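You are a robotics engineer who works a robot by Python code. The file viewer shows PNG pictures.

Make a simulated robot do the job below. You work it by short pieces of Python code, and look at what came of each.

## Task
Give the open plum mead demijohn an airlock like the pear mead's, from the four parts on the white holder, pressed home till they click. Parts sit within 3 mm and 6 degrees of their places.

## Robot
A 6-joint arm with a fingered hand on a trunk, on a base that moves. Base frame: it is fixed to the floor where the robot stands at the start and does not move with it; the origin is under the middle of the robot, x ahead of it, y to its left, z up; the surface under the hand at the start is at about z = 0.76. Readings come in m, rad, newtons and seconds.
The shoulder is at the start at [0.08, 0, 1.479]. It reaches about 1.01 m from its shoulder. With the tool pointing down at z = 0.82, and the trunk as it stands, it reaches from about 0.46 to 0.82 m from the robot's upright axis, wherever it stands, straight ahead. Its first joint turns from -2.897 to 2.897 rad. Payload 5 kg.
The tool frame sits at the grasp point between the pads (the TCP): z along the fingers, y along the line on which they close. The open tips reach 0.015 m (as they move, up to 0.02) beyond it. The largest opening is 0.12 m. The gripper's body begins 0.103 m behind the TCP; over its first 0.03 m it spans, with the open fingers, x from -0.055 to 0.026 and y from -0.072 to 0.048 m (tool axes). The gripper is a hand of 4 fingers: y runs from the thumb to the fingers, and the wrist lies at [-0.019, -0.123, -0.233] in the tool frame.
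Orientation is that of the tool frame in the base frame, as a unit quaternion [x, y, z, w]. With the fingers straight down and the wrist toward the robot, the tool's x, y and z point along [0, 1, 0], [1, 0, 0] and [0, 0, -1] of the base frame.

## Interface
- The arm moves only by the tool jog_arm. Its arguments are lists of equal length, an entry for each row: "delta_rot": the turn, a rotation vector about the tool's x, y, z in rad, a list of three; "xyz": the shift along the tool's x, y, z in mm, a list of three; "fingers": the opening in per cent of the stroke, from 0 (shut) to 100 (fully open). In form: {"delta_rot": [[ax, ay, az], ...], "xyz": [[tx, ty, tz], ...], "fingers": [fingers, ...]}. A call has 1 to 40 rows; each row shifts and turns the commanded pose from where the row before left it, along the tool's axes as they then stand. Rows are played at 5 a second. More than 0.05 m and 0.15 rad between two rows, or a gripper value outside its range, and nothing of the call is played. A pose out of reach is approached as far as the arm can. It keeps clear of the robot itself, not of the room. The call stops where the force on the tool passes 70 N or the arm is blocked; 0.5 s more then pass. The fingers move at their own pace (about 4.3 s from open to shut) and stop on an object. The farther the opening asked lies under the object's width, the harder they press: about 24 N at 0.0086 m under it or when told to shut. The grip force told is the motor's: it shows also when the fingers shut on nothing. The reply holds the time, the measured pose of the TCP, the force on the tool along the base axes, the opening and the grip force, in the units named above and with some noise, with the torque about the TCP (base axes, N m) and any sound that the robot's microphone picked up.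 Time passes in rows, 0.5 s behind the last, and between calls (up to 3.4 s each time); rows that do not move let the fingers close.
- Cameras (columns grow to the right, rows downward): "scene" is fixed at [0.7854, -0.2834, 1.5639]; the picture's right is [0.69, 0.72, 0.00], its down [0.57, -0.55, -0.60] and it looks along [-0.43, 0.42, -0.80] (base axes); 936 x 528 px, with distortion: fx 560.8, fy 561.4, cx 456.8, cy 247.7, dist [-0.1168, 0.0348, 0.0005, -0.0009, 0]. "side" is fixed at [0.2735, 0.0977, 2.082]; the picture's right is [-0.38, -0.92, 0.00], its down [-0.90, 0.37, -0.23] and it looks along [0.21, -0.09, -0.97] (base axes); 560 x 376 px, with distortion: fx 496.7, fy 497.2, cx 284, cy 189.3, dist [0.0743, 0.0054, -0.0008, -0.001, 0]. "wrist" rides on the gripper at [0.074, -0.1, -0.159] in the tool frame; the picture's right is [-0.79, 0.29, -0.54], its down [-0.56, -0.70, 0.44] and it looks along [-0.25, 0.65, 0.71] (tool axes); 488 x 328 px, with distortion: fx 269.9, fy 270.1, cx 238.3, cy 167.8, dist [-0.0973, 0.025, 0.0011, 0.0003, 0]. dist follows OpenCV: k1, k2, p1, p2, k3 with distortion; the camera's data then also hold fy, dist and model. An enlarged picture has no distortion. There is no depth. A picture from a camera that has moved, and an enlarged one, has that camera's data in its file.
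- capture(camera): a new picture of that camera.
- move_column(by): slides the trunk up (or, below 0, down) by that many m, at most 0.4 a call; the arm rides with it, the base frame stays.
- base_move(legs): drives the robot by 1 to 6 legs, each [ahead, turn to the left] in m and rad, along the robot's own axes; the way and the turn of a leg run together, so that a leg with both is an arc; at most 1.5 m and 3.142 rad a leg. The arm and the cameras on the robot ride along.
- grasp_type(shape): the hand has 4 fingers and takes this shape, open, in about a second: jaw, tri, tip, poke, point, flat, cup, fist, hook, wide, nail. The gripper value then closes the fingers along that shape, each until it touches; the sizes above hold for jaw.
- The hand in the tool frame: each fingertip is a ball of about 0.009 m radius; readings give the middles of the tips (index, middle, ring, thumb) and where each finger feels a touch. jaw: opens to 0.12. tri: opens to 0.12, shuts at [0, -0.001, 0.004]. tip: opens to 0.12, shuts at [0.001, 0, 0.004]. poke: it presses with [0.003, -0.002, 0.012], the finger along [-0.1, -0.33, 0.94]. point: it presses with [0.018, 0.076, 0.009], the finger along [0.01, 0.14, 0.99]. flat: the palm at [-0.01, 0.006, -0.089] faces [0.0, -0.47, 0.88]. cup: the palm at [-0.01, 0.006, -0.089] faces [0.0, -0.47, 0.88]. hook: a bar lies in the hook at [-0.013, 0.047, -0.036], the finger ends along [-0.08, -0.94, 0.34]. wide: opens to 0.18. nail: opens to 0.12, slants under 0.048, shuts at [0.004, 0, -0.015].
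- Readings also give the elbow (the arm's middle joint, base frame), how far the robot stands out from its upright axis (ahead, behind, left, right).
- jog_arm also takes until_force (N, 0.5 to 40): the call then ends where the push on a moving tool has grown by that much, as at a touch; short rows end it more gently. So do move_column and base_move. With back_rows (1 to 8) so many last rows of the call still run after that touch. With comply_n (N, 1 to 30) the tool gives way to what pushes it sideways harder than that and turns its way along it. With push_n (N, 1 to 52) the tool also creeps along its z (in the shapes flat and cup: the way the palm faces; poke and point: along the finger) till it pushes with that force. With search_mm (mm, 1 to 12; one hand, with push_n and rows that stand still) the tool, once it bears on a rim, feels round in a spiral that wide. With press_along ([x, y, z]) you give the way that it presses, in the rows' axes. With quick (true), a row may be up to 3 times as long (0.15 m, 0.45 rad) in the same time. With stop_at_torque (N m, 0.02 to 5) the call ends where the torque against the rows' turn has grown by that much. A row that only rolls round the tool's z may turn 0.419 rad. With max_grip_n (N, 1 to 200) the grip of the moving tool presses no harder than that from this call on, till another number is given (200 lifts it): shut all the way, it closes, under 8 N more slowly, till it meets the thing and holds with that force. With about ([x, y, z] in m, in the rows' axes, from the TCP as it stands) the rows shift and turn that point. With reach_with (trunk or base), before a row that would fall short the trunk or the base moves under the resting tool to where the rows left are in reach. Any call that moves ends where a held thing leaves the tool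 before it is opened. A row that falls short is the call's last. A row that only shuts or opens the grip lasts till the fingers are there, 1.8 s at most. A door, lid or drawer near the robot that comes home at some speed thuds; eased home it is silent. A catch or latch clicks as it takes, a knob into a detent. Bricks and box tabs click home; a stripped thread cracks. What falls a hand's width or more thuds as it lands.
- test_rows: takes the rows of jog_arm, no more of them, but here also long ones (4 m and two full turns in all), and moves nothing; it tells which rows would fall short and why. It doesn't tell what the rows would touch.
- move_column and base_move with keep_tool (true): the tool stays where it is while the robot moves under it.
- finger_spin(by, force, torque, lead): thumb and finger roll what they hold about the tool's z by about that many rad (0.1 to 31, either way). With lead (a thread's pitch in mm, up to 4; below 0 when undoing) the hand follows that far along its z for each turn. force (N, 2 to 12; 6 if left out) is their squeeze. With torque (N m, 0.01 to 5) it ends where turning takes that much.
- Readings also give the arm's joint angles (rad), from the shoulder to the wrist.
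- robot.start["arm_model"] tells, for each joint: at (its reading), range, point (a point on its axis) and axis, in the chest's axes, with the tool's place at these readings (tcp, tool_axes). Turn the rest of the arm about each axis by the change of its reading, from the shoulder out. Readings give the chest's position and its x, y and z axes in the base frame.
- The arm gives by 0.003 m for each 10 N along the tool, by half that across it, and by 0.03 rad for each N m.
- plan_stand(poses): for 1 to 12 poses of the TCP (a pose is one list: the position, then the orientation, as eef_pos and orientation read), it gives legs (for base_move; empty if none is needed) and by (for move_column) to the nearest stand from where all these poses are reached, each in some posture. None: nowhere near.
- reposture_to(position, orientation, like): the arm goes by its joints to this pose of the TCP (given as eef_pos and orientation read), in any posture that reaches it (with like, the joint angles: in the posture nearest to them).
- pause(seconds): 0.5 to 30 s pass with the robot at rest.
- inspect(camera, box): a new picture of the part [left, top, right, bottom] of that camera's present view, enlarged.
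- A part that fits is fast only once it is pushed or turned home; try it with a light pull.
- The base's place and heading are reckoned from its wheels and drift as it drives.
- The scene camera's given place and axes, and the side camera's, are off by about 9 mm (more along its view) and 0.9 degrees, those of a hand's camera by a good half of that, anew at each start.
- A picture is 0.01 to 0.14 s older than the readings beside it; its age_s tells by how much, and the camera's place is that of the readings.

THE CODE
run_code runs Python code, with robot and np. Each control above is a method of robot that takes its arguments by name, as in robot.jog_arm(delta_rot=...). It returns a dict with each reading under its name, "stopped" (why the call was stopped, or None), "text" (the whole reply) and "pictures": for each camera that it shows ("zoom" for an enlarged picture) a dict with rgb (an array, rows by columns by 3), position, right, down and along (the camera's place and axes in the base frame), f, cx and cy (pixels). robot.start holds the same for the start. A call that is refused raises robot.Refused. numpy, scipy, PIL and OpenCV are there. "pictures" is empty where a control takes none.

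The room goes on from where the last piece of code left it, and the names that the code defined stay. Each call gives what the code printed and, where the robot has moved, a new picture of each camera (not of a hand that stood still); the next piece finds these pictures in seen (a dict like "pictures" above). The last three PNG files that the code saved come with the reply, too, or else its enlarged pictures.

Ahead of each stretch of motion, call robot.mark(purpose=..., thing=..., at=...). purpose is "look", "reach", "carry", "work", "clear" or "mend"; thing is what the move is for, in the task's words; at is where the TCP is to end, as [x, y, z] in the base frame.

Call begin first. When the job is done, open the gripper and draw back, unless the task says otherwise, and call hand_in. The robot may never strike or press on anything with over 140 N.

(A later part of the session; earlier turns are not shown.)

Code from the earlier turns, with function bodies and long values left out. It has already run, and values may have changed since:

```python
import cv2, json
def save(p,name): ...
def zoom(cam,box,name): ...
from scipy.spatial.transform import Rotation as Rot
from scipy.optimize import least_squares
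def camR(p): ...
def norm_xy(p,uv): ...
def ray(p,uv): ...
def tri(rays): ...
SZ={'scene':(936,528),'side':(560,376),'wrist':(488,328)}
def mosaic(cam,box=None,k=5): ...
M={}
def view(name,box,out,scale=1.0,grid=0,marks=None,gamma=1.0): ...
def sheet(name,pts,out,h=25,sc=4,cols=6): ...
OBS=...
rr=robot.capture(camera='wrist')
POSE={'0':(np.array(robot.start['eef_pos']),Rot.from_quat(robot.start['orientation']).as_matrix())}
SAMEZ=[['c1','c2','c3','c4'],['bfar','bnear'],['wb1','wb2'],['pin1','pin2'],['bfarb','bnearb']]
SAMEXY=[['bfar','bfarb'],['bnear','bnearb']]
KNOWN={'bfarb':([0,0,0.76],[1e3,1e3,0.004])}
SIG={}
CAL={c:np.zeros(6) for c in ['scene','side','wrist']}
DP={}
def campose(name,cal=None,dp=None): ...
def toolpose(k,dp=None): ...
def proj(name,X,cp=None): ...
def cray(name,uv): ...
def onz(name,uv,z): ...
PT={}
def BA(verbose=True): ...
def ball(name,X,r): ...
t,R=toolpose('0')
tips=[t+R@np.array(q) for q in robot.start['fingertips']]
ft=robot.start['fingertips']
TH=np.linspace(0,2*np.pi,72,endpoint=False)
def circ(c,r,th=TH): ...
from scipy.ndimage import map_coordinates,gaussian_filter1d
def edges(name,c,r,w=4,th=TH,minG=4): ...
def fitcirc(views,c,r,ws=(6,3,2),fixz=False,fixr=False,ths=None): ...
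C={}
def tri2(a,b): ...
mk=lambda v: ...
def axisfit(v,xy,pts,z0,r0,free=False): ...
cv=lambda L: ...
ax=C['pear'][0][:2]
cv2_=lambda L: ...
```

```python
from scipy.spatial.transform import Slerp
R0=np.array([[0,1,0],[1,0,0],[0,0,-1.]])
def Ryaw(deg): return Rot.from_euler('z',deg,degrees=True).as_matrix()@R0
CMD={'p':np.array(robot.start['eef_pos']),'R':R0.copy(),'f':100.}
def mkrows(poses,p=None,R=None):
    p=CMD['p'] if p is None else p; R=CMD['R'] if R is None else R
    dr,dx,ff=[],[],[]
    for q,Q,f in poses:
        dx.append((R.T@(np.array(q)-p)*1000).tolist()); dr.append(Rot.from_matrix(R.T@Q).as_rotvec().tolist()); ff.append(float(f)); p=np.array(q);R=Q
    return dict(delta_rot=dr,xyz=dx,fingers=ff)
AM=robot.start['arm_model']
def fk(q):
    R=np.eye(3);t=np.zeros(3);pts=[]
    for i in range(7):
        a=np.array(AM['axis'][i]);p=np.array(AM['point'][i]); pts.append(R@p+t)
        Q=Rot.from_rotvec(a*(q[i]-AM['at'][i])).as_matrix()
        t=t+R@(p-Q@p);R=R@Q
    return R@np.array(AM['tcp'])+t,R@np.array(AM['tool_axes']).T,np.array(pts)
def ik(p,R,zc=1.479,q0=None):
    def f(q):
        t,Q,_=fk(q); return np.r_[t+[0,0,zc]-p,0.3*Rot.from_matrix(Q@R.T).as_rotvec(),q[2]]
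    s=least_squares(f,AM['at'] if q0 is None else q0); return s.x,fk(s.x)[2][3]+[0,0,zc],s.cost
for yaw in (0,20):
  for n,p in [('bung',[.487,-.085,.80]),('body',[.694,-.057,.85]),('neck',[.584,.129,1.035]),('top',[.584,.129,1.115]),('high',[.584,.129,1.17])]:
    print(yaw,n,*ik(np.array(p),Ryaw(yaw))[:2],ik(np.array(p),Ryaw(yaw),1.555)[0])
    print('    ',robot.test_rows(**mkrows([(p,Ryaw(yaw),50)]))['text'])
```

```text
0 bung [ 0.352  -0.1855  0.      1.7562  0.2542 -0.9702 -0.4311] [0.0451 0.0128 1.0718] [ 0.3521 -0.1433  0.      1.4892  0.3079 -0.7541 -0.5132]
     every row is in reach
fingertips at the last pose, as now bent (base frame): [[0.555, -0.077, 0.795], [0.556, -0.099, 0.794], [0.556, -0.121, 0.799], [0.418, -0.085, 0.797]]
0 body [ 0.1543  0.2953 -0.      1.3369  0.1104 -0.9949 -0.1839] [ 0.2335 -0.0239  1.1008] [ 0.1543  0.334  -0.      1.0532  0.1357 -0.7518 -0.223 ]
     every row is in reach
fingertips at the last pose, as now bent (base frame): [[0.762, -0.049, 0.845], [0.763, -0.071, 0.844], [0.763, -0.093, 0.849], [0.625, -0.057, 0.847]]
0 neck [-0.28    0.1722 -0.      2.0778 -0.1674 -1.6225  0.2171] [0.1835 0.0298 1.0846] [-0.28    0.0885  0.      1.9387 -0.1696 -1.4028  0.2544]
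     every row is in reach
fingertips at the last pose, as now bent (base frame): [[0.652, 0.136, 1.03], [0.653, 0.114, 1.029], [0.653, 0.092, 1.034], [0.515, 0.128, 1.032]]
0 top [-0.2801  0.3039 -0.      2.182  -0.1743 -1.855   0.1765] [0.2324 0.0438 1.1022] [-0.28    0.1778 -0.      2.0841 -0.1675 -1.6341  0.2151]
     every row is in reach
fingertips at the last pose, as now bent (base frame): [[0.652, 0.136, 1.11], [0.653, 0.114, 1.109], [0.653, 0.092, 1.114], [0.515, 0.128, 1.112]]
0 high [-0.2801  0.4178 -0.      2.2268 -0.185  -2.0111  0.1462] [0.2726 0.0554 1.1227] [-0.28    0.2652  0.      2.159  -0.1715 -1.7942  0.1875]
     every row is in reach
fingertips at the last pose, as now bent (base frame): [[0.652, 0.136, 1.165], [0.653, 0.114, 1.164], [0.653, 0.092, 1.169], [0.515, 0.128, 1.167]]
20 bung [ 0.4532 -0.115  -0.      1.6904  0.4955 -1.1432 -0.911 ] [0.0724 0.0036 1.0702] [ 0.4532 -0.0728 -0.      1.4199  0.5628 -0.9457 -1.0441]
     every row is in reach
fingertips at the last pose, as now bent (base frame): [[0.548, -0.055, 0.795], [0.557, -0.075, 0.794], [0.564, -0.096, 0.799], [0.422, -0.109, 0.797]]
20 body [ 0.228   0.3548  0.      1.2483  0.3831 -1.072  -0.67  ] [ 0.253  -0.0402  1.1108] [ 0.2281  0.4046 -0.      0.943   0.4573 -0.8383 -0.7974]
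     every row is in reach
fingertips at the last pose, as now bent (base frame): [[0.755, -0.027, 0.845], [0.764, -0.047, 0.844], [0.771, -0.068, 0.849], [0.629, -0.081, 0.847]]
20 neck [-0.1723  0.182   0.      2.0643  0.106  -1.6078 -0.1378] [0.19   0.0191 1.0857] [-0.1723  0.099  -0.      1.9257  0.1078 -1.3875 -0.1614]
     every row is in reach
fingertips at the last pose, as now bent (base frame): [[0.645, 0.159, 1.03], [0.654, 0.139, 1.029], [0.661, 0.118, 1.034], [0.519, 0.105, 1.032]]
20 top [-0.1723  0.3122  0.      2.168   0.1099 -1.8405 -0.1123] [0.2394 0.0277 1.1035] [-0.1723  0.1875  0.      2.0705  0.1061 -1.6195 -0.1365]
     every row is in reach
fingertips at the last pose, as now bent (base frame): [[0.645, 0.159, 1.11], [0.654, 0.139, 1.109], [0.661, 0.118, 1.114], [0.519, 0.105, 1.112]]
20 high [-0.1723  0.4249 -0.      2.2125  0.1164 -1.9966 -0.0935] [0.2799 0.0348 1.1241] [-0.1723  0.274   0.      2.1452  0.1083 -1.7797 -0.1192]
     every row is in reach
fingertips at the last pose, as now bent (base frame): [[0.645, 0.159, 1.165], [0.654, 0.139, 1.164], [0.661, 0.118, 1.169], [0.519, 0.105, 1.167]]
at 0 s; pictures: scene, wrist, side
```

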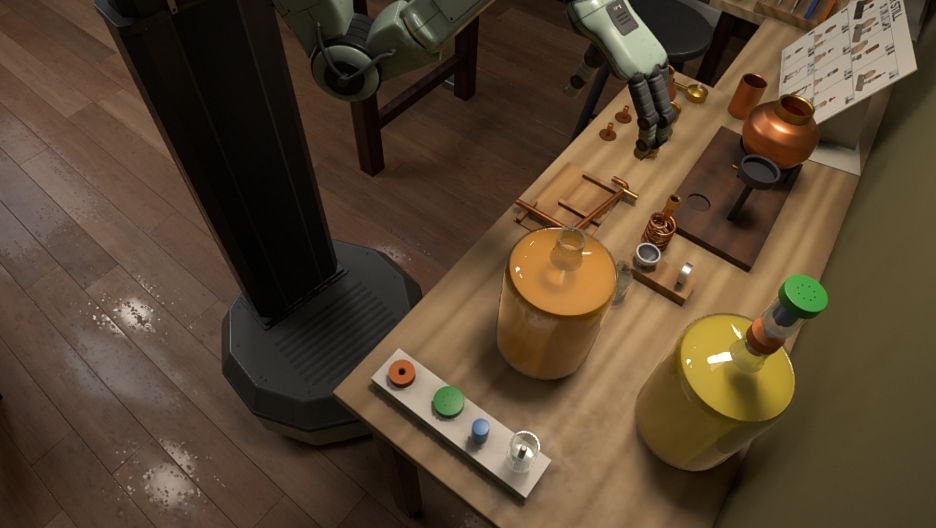

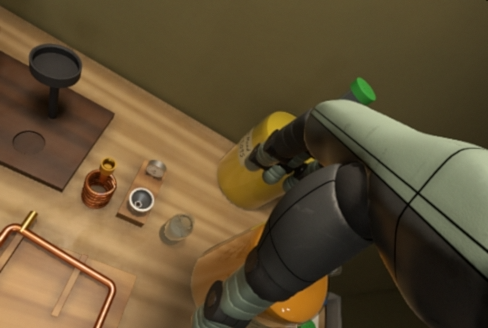

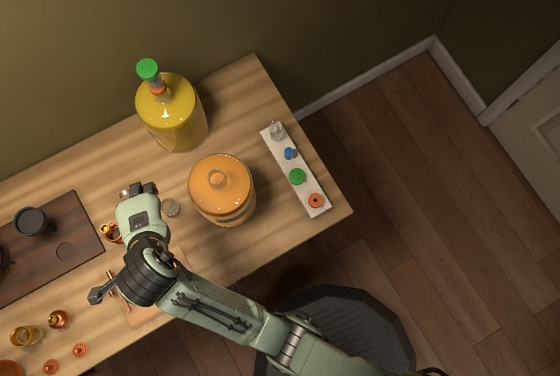

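```python
from scipy.interpolate import BSpline
LOG=[]
def show(r):
    print(r['text'])
def jog(poses,**kw):
    global last
    r=robot.jog_arm(**mkrows(poses),**kw)
    CMD.update(p=np.array(poses[-1][0],float),R=poses[-1][1],f=poses[-1][2])
    last=r; LOG.append({k:v for k,v in r.items() if k!='pictures'}); show(r)
    print('>> cmd',CMD['p'],'err mm',(np.array(r['eef_pos'])-CMD['p'])*1000,'rot err',(Rot.from_quat(r['orientation'])*Rot.from_matrix(CMD['R']).inv()).as_rotvec())
    return r
def path(ctrl,R1=None,f1=None,step=0.04,n=None,fspan=(0,1),rspan=(0,1)):
    P=np.array([CMD['p']]+[np.array(c,float) for c in ctrl]); k=min(3,len(P)-1)
    kn=np.r_[[0]*k,np.linspace(0,1,len(P)-k+1),[1]*k]; X=BSpline(kn,P,k)(np.linspace(0,1,800))
    s=np.r_[0,np.cumsum(np.linalg.norm(np.diff(X,axis=0),axis=1))]; L=s[-1]
    if n is None: n=max(2,int(np.ceil(1.5*L/step)))
    u=np.arange(1,n+1)/n; e=3*u**2-2*u**3
    R1=CMD['R'] if R1 is None else R1; f1=CMD['f'] if f1 is None else f1
    sl=Slerp([0,1],Rot.from_matrix([CMD['R'],R1])); cl=lambda a,sp:float(np.clip((a-sp[0])/(sp[1]-sp[0]),0,1))
    return [(np.array([np.interp(a*L,s,X[:,i]) for i in range(3)]),sl(cl(a,rspan)).as_matrix(),CMD['f']+(f1-CMD['f'])*cl(a,fspan)) for a in e]
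Rg=Ryaw(10)
pre=np.r_[C['bung'][0][:2],0.85]+Rg@[0.003,0,0]
robot.mark(purpose='reach',thing='orange bung on the white holder',at=pre.tolist())
r=robot.grasp_type(shape='tri'); show(r)
pp=path([[0.49,0.10,1.10],[pre[0],pre[1],1.07],pre],Rg,50,step=0.045)
print(np.array([p[0] for p in pp]))
r=jog(pp)
```

```text
time_s: 0.9
eef_pos: [0.513, 0.2894, 1.0838]
orientation: [0.707, 0.707, 0.0, 0.0]
ft_force: [-0.6, -0.2, 0.1]
ft_torque: [-0.01, 0.02, -0.01]
width: 0.1185
finger_force: 0.1
shape: tri
fingertips: [[0.0105, 0.0685, 0.0043], [-0.0113, 0.069, 0.0056], [-0.0329, -0.0085, -0.0627], [0.0004, -0.0699, 0.003]]
joint angles: [-0.714, 0.276, 0.0, 2.103, -0.421, -1.836, 0.489]
elbow: [0.1912, 0.0987, 1.0965]
trunk travel left (down, up): [-0.758, 0.082]
robot x, y, heading: [-0.0017, 0.0022, -0.001]
stands out: [0.605, 0.296, 0.38, 0.338]
chest position: [0.0007, -0.0005, 1.4791]
chest axes: [[1.0, 0.0, 0.0], [0.0, 1.0, -0.0001], [0.0, 0.0001, 1.0]]
[[ 0.5126  0.2849  1.0842]
 [ 0.511   0.272   1.0852]
 [ 0.5087  0.2518  1.0864]
 [ 0.5059  0.2252  1.0873]
 [ 0.5028  0.1934  1.0873]
 [ 0.4996  0.1574  1.0856]
 [ 0.4966  0.1184  1.0809]
 [ 0.4937  0.078   1.0722]
 [ 0.4913  0.038   1.058 ]
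 [ 0.4893  0.0011  1.0372]
 [ 0.4879 -0.03    1.0099]
 [ 0.487  -0.053   0.978 ]
 [ 0.4866 -0.0679  0.9451]
 [ 0.4863 -0.0763  0.9143]
 [ 0.4862 -0.0804  0.8879]
 [ 0.4862 -0.0819  0.8676]
 [ 0.4862 -0.0823  0.8546]
 [ 0.4862 -0.0823  0.85  ]]
time_s: 5.0
eef_pos: [0.4863, -0.0816, 0.8491]
orientation: [0.643, 0.766, 0.001, 0.002]
ft_force: [0.0, 0.8, -0.9]
ft_torque: [0.02, -0.03, -0.02]
width: 0.0598
finger_force: 0.0
shape: tri
fingertips: [[0.011, 0.0391, 0.0054], [-0.0108, 0.0388, 0.0042], [-0.0329, -0.0085, -0.0654], [-0.0005, -0.0406, 0.0038]]
joint angles: [0.401, -0.166, 0.0, 1.88, 0.365, -1.175, -0.625]
elbow: [0.0549, 0.0112, 1.0714]
joints allow a turn about the tool's z of: [2.269, -1.571]
trunk travel left (down, up): [-0.758, 0.082]
robot x, y, heading: [-0.0017, 0.0022, -0.001]
stands out: [0.57, 0.296, 0.338, 0.338]
chest position: [0.0007, -0.0007, 1.4791]
chest axes: [[1.0, 0.0, 0.0], [0.0, 1.0, 0.0001], [0.0, -0.0001, 1.0]]
>> cmd [ 0.4862 -0.0823  0.85  ] err mm [ 0.1378  0.7299 -0.9   ] rot err [-0.001  -0.0043 -0.0004]
at 5 s; pictures: scene, wrist, side
```

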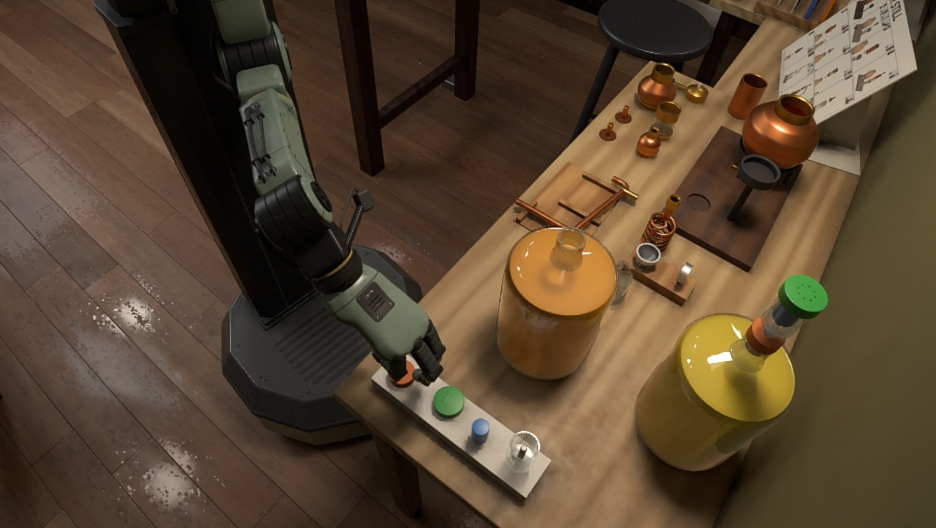

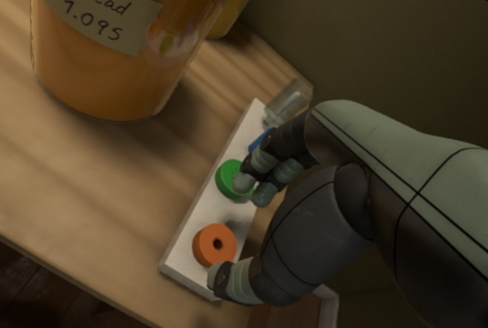

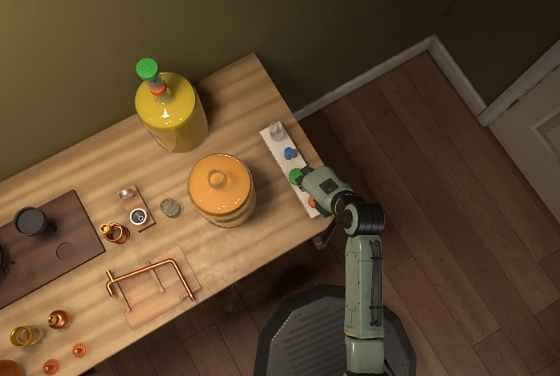

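```python
TIPS={'0':np.array(robot.start['fingertips'])}
def rawpx(cam,X):
    p=robot.start['pictures'][cam]; o,R=campose({'scene':'s0','side':'d0'}[cam])
    K=np.array([[p['f'],0,p['cx']],[0,p['fy'],p['cy']],[0,0,1]])
    c=(np.array(X,float).reshape(-1,3)-o)@R
    return cv2.projectPoints(c,np.zeros(3),np.zeros(3),K,np.array(p['dist']))[0].reshape(-1,2)
def snap(k,wbox=[130,70,330,320],extra=()):
    POSE[k]=(np.array(last['eef_pos']),Rot.from_quat(last['orientation']).as_matrix()); TIPS[k]=np.array(last['fingertips'])
    t,R=POSE[k]; X=[t+R@np.array(q) for q in [[0,0,.09],[0,.05,0],[0,-.05,0],[.03,0,0],[-.03,0,0],PT['T_sc1'],PT['T_sc2'],PT['T_sc3'],PT['T_sc4']]]+list(extra)
    M['w'+k]=mosaic('wrist',wbox,4)
    for cam,l,kk in [('scene','s',4),('side','d',5)]:
        u=rawpx(cam,X); W,H=SZ[cam]; b=[max(0,u[:,0].min()-20),max(0,u[:,1].min()-20),min(W,u[:,0].max()+20),min(H,u[:,1].max()+20)]
        M[l+k]=mosaic(cam,b,kk)
def pred(v,names):
    out={}
    for n in names:
        X=PT[n]
        if n.startswith('T_'): t,R=toolpose(v[1:]); X=t+R@X
        out[n]=tuple(proj(v,X))
    return out
def tipmarks(v):
    t,R=toolpose(v[1:]); return [(ball(v,t+R@q,.009),(255,0,255)) for q in TIPS[v[1:]]]
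snap('1')
SC=['T_sc1','T_sc2','T_sc3','T_sc4']
view('w1',None,'a.png',1.4,50,mk('w1')+tipmarks('w1')+[(list(pred('w1',['c1','c2','c3','c4','tube','lid']).values()),(255,0,0),3)],0.8)
sheet('s1',pred('s1',SC),'b.png');sheet('d1',pred('d1',SC),'c.png')
```

```text
at 5 s; pictures: a.png, b.png, c.png
```

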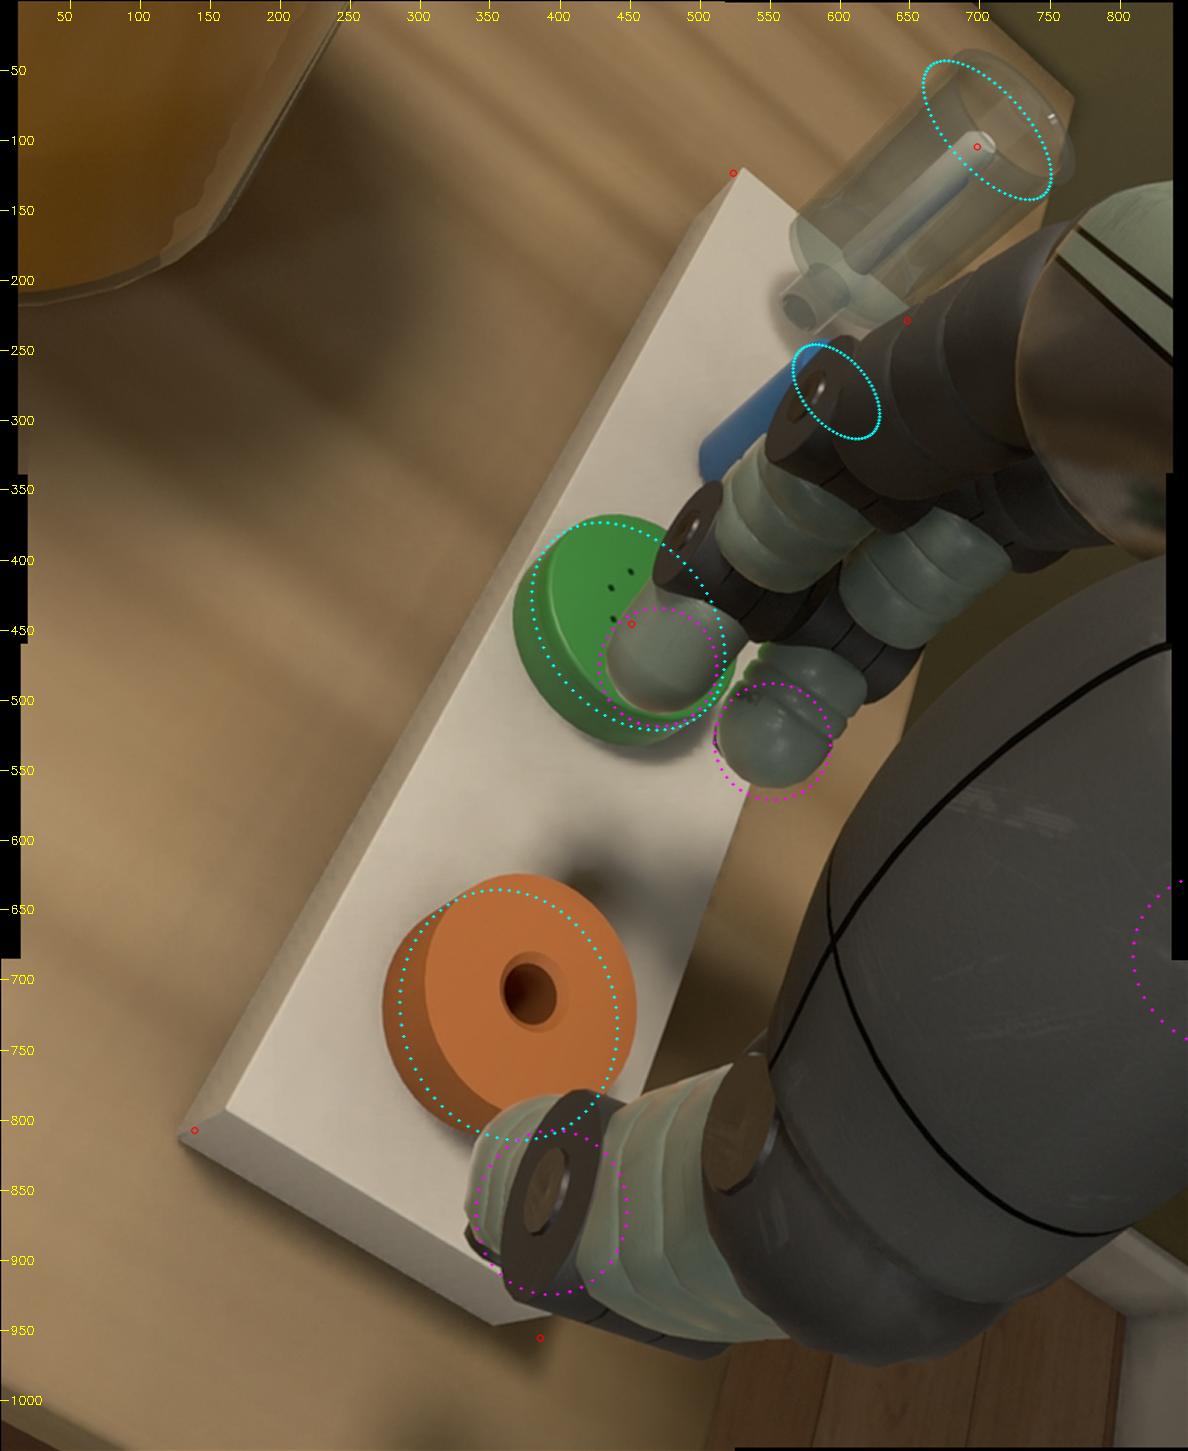

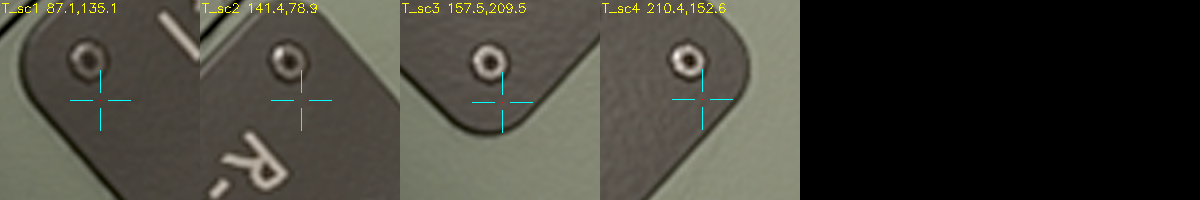

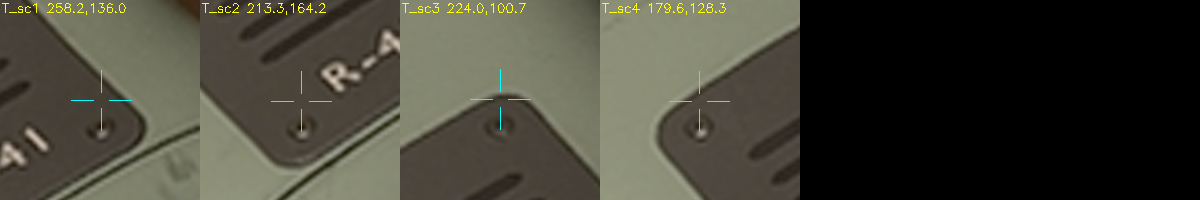

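```python
def cen(v,c,r,**kw):
    c2,r2,e,n=fitcirc([v],c,r,fixz=True,**kw); return tuple(proj(v,c2)),r2,e,n
for k in ['bung','bell','neck','body']:
    for v in ['s0','d0']:
        o=cen(v,C[k][0],C[k][1],ws=(3,2)); OBS[v][k]=o[0]; print(k,v,o)
OBS['s1']=dict(T_sc1=(84,125),T_sc2=(138.3,69.4),T_sc3=(154.5,199.5),T_sc4=(207,143))
OBS['d1']=dict(T_sc1=(258,143.3),T_sc2=(213.3,171.3),T_sc3=(224,107.3),T_sc4=(180,135))
OBS['w1']=dict(c1=(160.7,792.1),c3=(530.7,119.3),tube=(705,100.7),bung=(380.7,707.9),T_idx1=(473,468),T_mid1=(552.5,521.8))
def addtips(k):
    for i,n in enumerate(['idx','mid','rng','thb']):
        KNOWN['T_'+n+k]=(TIPS[k][i],[0.0004]*3); SIG['T_'+n+k]=2.0
addtips('1')
BA()
for k in C:
    C[k]=fitcirc(['s0','d0'],PT[k],C[k][1],(3,2)); print(k,C[k])
view('w1',None,'a.png',1.4,50,mk('w1')+tipmarks('w1')+[(list(pred('w1',['c1','c2','c3','c4','tube','lid']).values()),(255,0,0),3)],0.8)
view('s1',None,'b.png',2,50,mk('s1')+tipmarks('s1'),0.7)
```

```text
bung s0 ((np.float64(444.9854070610537), np.float64(1588.0269139730938)), np.float64(0.019442942182999218), np.float64(0.006444175456764983), 71)
bung d0 ((np.float64(1555.1149764953284), np.float64(843.6331663452435)), np.float64(0.01946156687081003), np.float64(0.004878523270742535), 69)
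bell s0 ((np.float64(763.7655244816626), np.float64(1813.228918769722)), np.float64(0.011415336585765013), np.float64(0.08679554467588141), 68)
bell d0 ((np.float64(1420.564348135758), np.float64(600.8637109344253)), np.float64(0.01174745349017509), np.float64(0.10642350163146337), 72)
neck s0 ((np.float64(1130.0286717358488), np.float64(1050.7189472910602)), np.float64(0.01836485940519929), np.float64(0.05061039528894695), 69)
Traceback (most recent call last):
  File "code13", line 6, in <module>
    o=cen(v,C[k][0],C[k][1],ws=(3,2)); OBS[v][k]=o[0]; print(k,v,o)
  File "code13", line 3, in cen
    c2,r2,e,n=fitcirc([v],c,r,fixz=True,**kw); return tuple(proj(v,c2)),r2,e,n
              ~~~~~~~^^^^^^^^^^^^^^^^^^^^^^^^
  File "code8", line 31, in fitcirc
    s=least_squares(f,[*c,r],x_scale=0.001,loss='cauchy'); c=s.x[:3];r=s.x[3]
  File "code8", line 30, in f
    X=O+D*((z-O[:,2])/D[:,2])[:,None]; return (np.linalg.norm(X[:,:2]-x[:2],axis=1)-rr)/0.0002
              ~^^^^^
IndexError: too many indices for array: array is 1-dimensional, but 2 were indexed
at 5 s; pictures: none, as the robot has not moved
```

```python
def fitcirc(views,c,r,ws=(6,3,2),fixz=False,fixr=False,ths=None):
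    c=np.array(c,float)
    for w in ws:
        E={v:edges(v,c,r,w,TH if not ths or v not in ths else ths[v]) for v in views}
        RY={v:[cray(v,e) for e in E[v]] for v in views}
        O=np.array([o for v in views for o,d in RY[v]]);D=np.array([d for v in views for o,d in RY[v]])
        def f(x):
            X=O+D*((x[2]-O[:,2])/D[:,2])[:,None]
            return np.r_[(np.linalg.norm(X[:,:2]-x[:2],axis=1)-x[3])/0.0002]
        x0=np.array([*c,r]); fr=np.array([True,True,not fixz,not fixr])
        def g(y):
            x=x0.copy(); x[fr]=y; return f(x)
        s=least_squares(g,x0[fr],x_scale=0.001,loss='cauchy'); x0[fr]=s.x; c=x0[:3];r=x0[3]
    return c,round(float(r),5),round(float(np.median(np.abs(s.fun))*0.2),3),len(s.fun)
for k in ['bung','bell','neck','body']:
    for v in ['s0','d0']:
        o=cen(v,C[k][0],C[k][1],ws=(3,2)); OBS[v][k]=o[0]; print(k,v,np.array(o[0]),o[1:])
OBS['s1']=dict(T_sc1=(84,125),T_sc2=(138.3,69.4),T_sc3=(154.5,199.5),T_sc4=(207,143))
OBS['d1']=dict(T_sc1=(258,143.3),T_sc2=(213.3,171.3),T_sc3=(224,107.3),T_sc4=(180,135))
OBS['w1']=dict(c1=(160.7,792.1),c3=(530.7,119.3),tube=(705,100.7),bung=(380.7,707.9),T_idx1=(473,468),T_mid1=(552.5,521.8))
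def addtips(k):
    for i,n in enumerate(['idx','mid','rng','thb']):
        KNOWN['T_'+n+k]=(TIPS[k][i],[0.0004]*3); SIG['T_'+n+k]=2.0
addtips('1')
BA()
for k in C:
    C[k]=fitcirc(['s0','d0'],PT[k],C[k][1],(3,2)); print(k,C[k])
view('w1',None,'a.png',1.4,50,mk('w1')+tipmarks('w1')+[(list(pred('w1',['c1','c2','c3','c4','tube','lid']).values()),(255,0,0),3)],0.8)
view('s1',None,'b.png',2,50,mk('s1')+tipmarks('s1'),0.7)
```

```text
bung s0 [ 444.9854 1588.0272] (0.01944, 0.006, 71)
bung d0 [1555.115   843.6331] (0.01946, 0.005, 69)
bell s0 [ 763.7915 1813.2073] (0.01142, 0.067, 68)
bell d0 [1420.5648  600.8547] (0.01175, 0.106, 72)
neck s0 [1130.0299 1050.73  ] (0.01836, 0.017, 69)
neck d0 [1056.2621  726.5254] (0.01813, 0.084, 72)
body s0 [ 943.3997 1893.9313] (0.01907, 0.016, 68)
body d0 [1354.6715  484.7849] (0.01898, 0.293, 47)
cost 26.864416971043063 202 120
  res s0 T_thb0 [ 3.3835 -0.5569]
  res s0 T_rng0 [-4.2485  1.0296]
  res d0 body [-1.4509 -0.432 ]
  res w0 T_idx0 [-0.0315 -2.556 ]
  res w0 T_mid0 [ 0.4177 -2.1241]
  res w1 T_idx1 [-0.9963  2.1435]
  res w1 T_mid1 [-0.2333  2.0579]
scene [ 0.0021 -0.0024 -0.0025 -0.0019  0.0164 -0.009 ] [0.0014 0.0015 0.0009 0.0017 0.0018 0.0011]
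side [ 0.0007 -0.0015 -0.0042 -0.0029  0.0027 -0.0065] [0.0015 0.0025 0.0014 0.0019 0.0012 0.0017]
wrist [-0.0016 -0.0027 -0.0071  0.0098 -0.0008 -0.0044] [0.0006 0.0006 0.0008 0.002  0.0022 0.0018]
dp 0 [ 0.0001 -0.     -0.      0.0004 -0.0011  0.0006]
dp 1 [-0.0001  0.      0.     -0.0006  0.0009 -0.0003]
T_idx0 [0.0085 0.0681 0.0047] [0.0004 0.0004 0.0004]
T_idx1 [0.0111 0.0394 0.0051] [0.0003 0.0004 0.0004]
T_mid0 [-0.0138  0.0687  0.005 ] [0.0003 0.0004 0.0004]
T_mid1 [-0.0107  0.0391  0.004 ] [0.0003 0.0004 0.0004]
T_rng0 [-0.0356  0.0687 -0.0002] [0.0004 0.0004 0.0003]
T_sc1 [-0.0285 -0.0255 -0.1551] [0.0005 0.0006 0.0006]
T_sc2 [-0.0044 -0.0256 -0.1552] [0.0005 0.0006 0.0006]
T_sc3 [-0.0285 -0.0008 -0.1371] [0.0005 0.0006 0.0006]
T_sc4 [-0.0043 -0.0008 -0.1371] [0.0005 0.0006 0.0006]
T_thb0 [-0.     -0.0686  0.0021] [0.0004 0.0004 0.0004]
bell [ 0.634  -0.0693  0.8261] [0.0006 0.0005 0.001 ]
bfar [0.7654 0.4972 0.7791] [0.0011 0.001  0.0011]
bfarb [0.7655 0.4972 0.7617] [0.0011 0.001  0.0011]
bnear [0.5778 0.4704 0.779 ] [0.001  0.0008 0.0011]
bnearb [0.5779 0.4704 0.7618] [0.001  0.0008 0.0011]
body [ 0.697  -0.0564  0.8584] [0.0006 0.0006 0.001 ]
brass [0.6043 0.4236 0.8861] [0.0008 0.0007 0.0008]
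bung [ 0.4902 -0.0871  0.8014] [0.0006 0.0005 0.0007]
c1 [ 0.4514 -0.0607  0.7856] [0.0006 0.0005 0.0007]
c2 [ 0.4602 -0.1237  0.7856] [0.0007 0.0006 0.0008]
c3 [ 0.728  -0.0216  0.7856] [0.0007 0.0005 0.0007]
c4 [ 0.7366 -0.0845  0.7856] [0.0007 0.0006 0.0008]
lid [ 0.5696 -0.0673  0.7998] [0.0006 0.0005 0.001 ]
neck [0.5857 0.1281 1.0203] [0.0006 0.0005 0.0007]
pear [0.8303 0.1752 1.1193] [0.0007 0.0006 0.0007]
pin1 [0.3672 0.602  0.7941] [0.0012 0.0011 0.0014]
pin2 [0.3566 0.6763 0.7941] [0.0013 0.0012 0.0014]
tube [ 0.6979 -0.058   0.855 ] [0.0006 0.0005 0.0007]
wb1 [0.3615 0.4692 0.7655] [0.0011 0.0009 0.0012]
wb2 [0.5216 0.2914 0.7654] [0.0009 0.0006 0.0012]
bung (array([ 0.4902, -0.0872,  0.8016]), 0.01948, 0.012, 141)
lid (array([ 0.5696, -0.0672,  0.7999]), 0.0221, 0.126, 135)
bell (array([ 0.6341, -0.0692,  0.8262]), 0.01163, 0.213, 139)
neck (array([0.5857, 0.1281, 1.0203]), 0.01829, 0.118, 140)
body (array([ 0.6971, -0.0562,  0.8581]), 0.01915, 0.079, 109)
pear (array([0.8305, 0.1756, 1.1184]), 0.02215, 0.113, 141)
at 5 s; pictures: a.png, b.png
```

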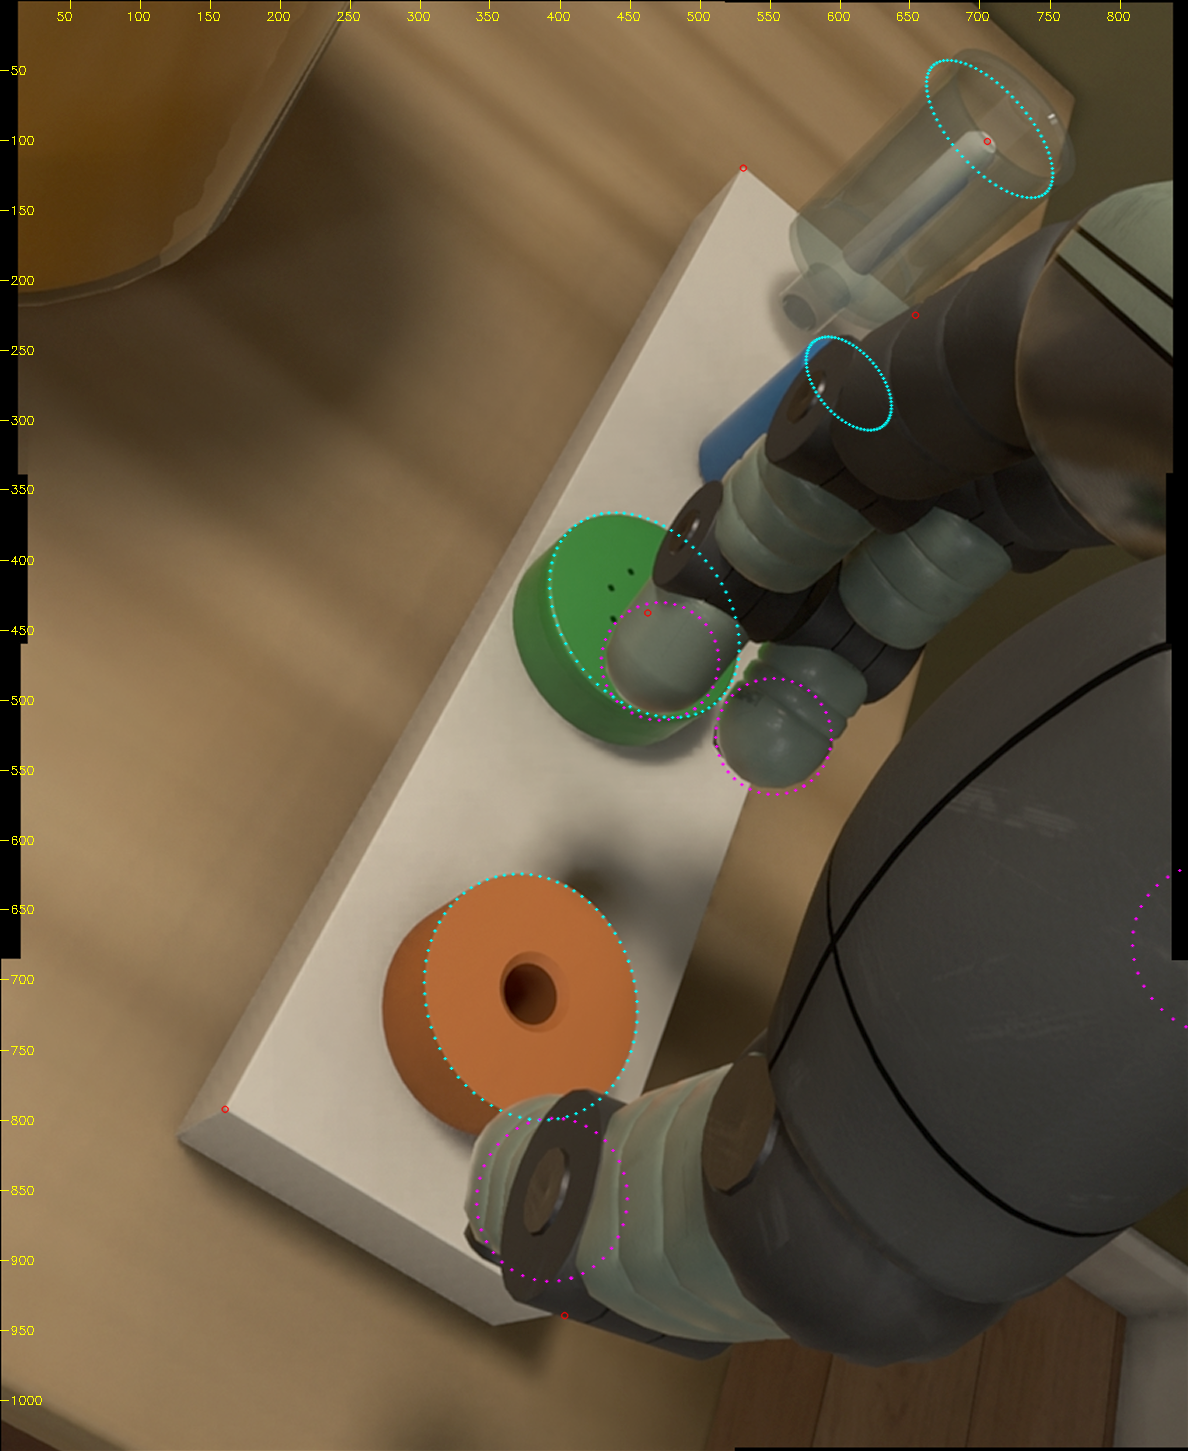

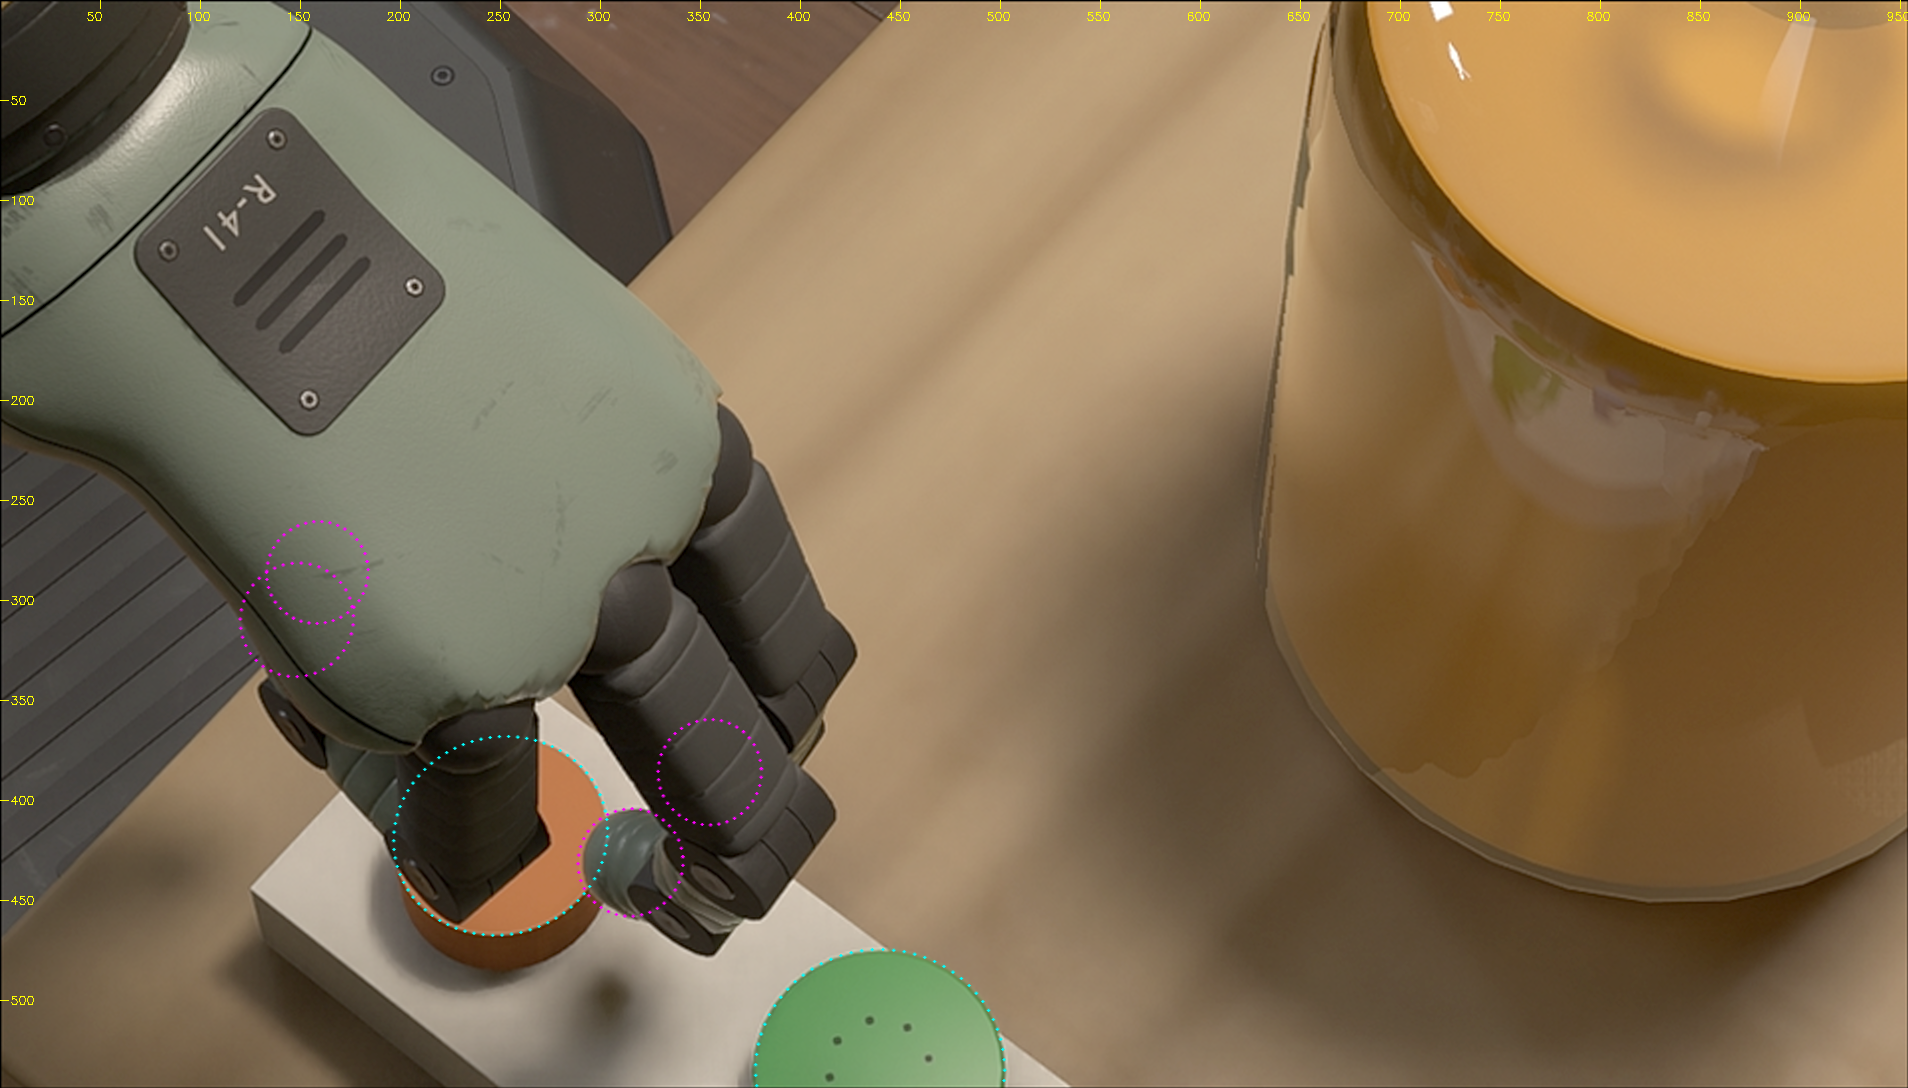

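```python
del OBS['d0']['body']
C['body']=fitcirc(['s0','w1'],tri([cray('s0',OBS['s0']['body']),cray('w1',(721,84))])[0],0.019,(4,3,2)); print(C['body'])
g=np.array([0.4899,-0.0872,0.8010])
robot.mark(purpose='reach',thing='orange bung on the white holder',at=g.tolist())
off=np.array([0.0001,0.0005,-0.0007])
gc=g-off
pp=path([[gc[0],gc[1],0.83],gc],f1=42,n=6)
pp+=[(gc,Rg,20),(gc,Rg,20),(gc,Rg,20)]
r=jog(pp)
zoom('wrist',[170,150,320,270],'a')
```

```text
(array([ 0.6979, -0.0579,  0.8636]), 0.01899, 0.067, 110)
time_s: 8.2
eef_pos: [0.4882, -0.0869, 0.801]
orientation: [0.643, 0.766, 0.0, 0.001]
ft_force: [-1.9, 0.5, 0.0]
mean force: [-2.37, 0.28, 0.02]
ft_torque: [0.0, 0.04, 0.0]
width: 0.0326
finger_force: 22.7
shape: tri
fingertips: [[0.011, 0.0236, 0.0047], [-0.0121, 0.0251, 0.0032], [-0.033, -0.0068, -0.0765], [0.0008, -0.0256, 0.0031]]
touch: [[0.0066, 0.0194, 0.0036], [-0.0098, 0.0187, 0.0037], -, [-0.0006, -0.0178, 0.0029]]
joint angles: [0.414, -0.148, 0.0, 1.724, 0.396, -1.051, -0.693]
elbow: [0.061, 0.0088, 1.0676]
joints allow a turn about the tool's z of: [2.793, -2.269]
trunk travel left (down, up): [-0.758, 0.082]
robot x, y, heading: [-0.0017, 0.0022, -0.001]
stands out: [0.564, 0.296, 0.338, 0.338]
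chest position: [0.0005, -0.0006, 1.4791]
chest axes: [[1.0, 0.0, 0.0001], [0.0, 1.0, 0.0], [-0.0001, 0.0, 1.0]]
>> cmd [ 0.4898 -0.0877  0.8017] err mm [-1.6  0.8 -0.7] rot err [-0.0013 -0.0015 -0.0004]
a (327, 488, 3) {'position': array([ 0.3766, -0.0314,  0.9601]), 'right': array([ 0.4195, -0.7279,  0.5424]), 'down': array([-0.5915, -0.6724, -0.445 ]), 'along': array([ 0.6887, -0.1341, -0.7126]), 'f': 722.9, 'cx': 225.4, 'cy': 48.1, 'age_s': 0.044}
at 8 s; pictures: scene, wrist, side, a.png
```

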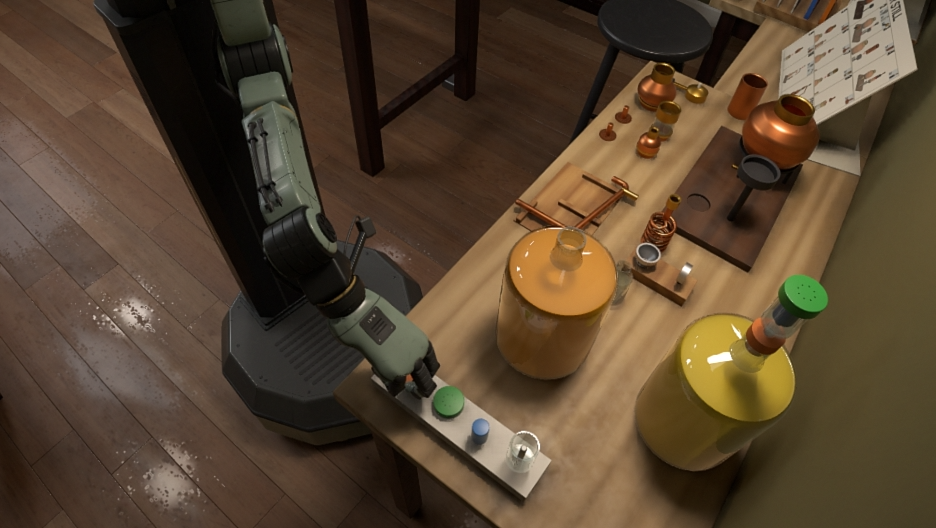

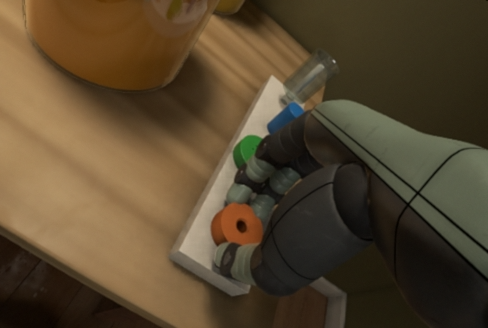

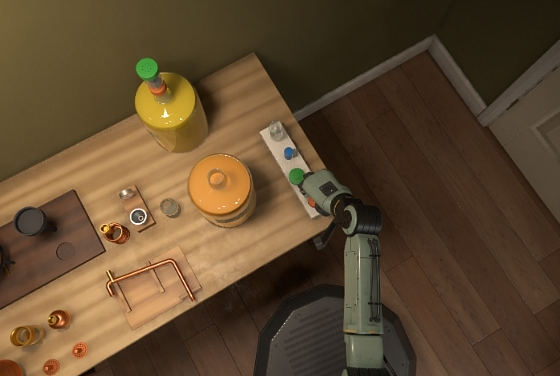

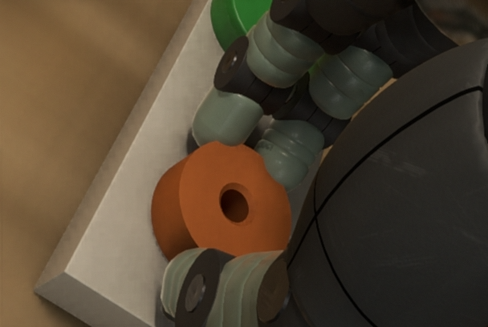

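```python
Rn=Ryaw(20)
nk=C['neck'][0].copy()
hov=np.r_[nk[:2],1.068]
robot.mark(purpose='carry',thing='orange bung to the plum mead demijohn neck',at=hov.tolist())
p0=CMD['p'].copy()
pp=path([p0+[0,0,0.06],p0+[0,0,0.12],p0+[0,0,0.20],[0.53,0.0,1.09],[nk[0],nk[1]-0.005,1.10],hov],Rn,step=0.035,rspan=(0.15,0.9))
print(np.array([p[0] for p in pp]))
r=jog(pp)
snap('2')
```

```text
[[ 0.4898 -0.0877  0.8051]
 [ 0.4898 -0.0877  0.8147]
 [ 0.4898 -0.0877  0.8299]
 [ 0.4898 -0.0877  0.8499]
 [ 0.4898 -0.0877  0.8742]
 [ 0.4898 -0.0877  0.9019]
 [ 0.4898 -0.0877  0.9324]
 [ 0.4908 -0.0854  0.9648]
 [ 0.4952 -0.076   0.997 ]
 [ 0.5033 -0.0583  1.0255]
 [ 0.514  -0.0349  1.0488]
 [ 0.526  -0.0086  1.0664]
 [ 0.5384  0.0188  1.0788]
 [ 0.5506  0.0457  1.0867]
 [ 0.5618  0.0706  1.0907]
 [ 0.5716  0.0928  1.0911]
 [ 0.5793  0.1108  1.0873]
 [ 0.5841  0.1228  1.0795]
 [ 0.5856  0.1274  1.0713]
 [ 0.5857  0.1281  1.068 ]]
time_s: 12.6
eef_pos: [0.5846, 0.1273, 1.0673]
orientation: [0.572, 0.82, -0.001, -0.001]
ft_force: [0.5, -1.0, -0.4]
ft_torque: [0.0, -0.02, -0.02]
width: 0.0322
finger_force: 21.2
shape: tri
fingertips: [[0.011, 0.0236, 0.0047], [-0.0121, 0.0251, 0.0032], [-0.0334, -0.0054, -0.0783], [-0.0003, -0.0243, 0.0032]]
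touch: [[0.0066, 0.0199, 0.0038], [-0.0103, 0.0189, 0.0042], -, [0.0, -0.0178, 0.0039]]
joint angles: [-0.168, 0.232, 0.0, 2.107, 0.11, -1.702, -0.133]
elbow: [0.2098, 0.0203, 1.0927]
joints allow a turn about the tool's z of: [1.222, -1.047]
trunk travel left (down, up): [-0.758, 0.082]
robot x, y, heading: [-0.0017, 0.0022, -0.001]
stands out: [0.661, 0.296, 0.338, 0.338]
chest position: [0.0007, -0.0007, 1.4791]
chest axes: [[1.0, 0.0, 0.0], [0.0, 1.0, 0.0], [0.0, 0.0, 1.0]]
>> cmd [0.5857 0.1281 1.068 ] err mm [-1.0864 -0.8335 -0.7   ] rot err [-0.0005  0.0028  0.0036]
at 13 s; pictures: scene, wrist, side, 131_zoom.png, 132_zoom.png, 133_zoom.png
```

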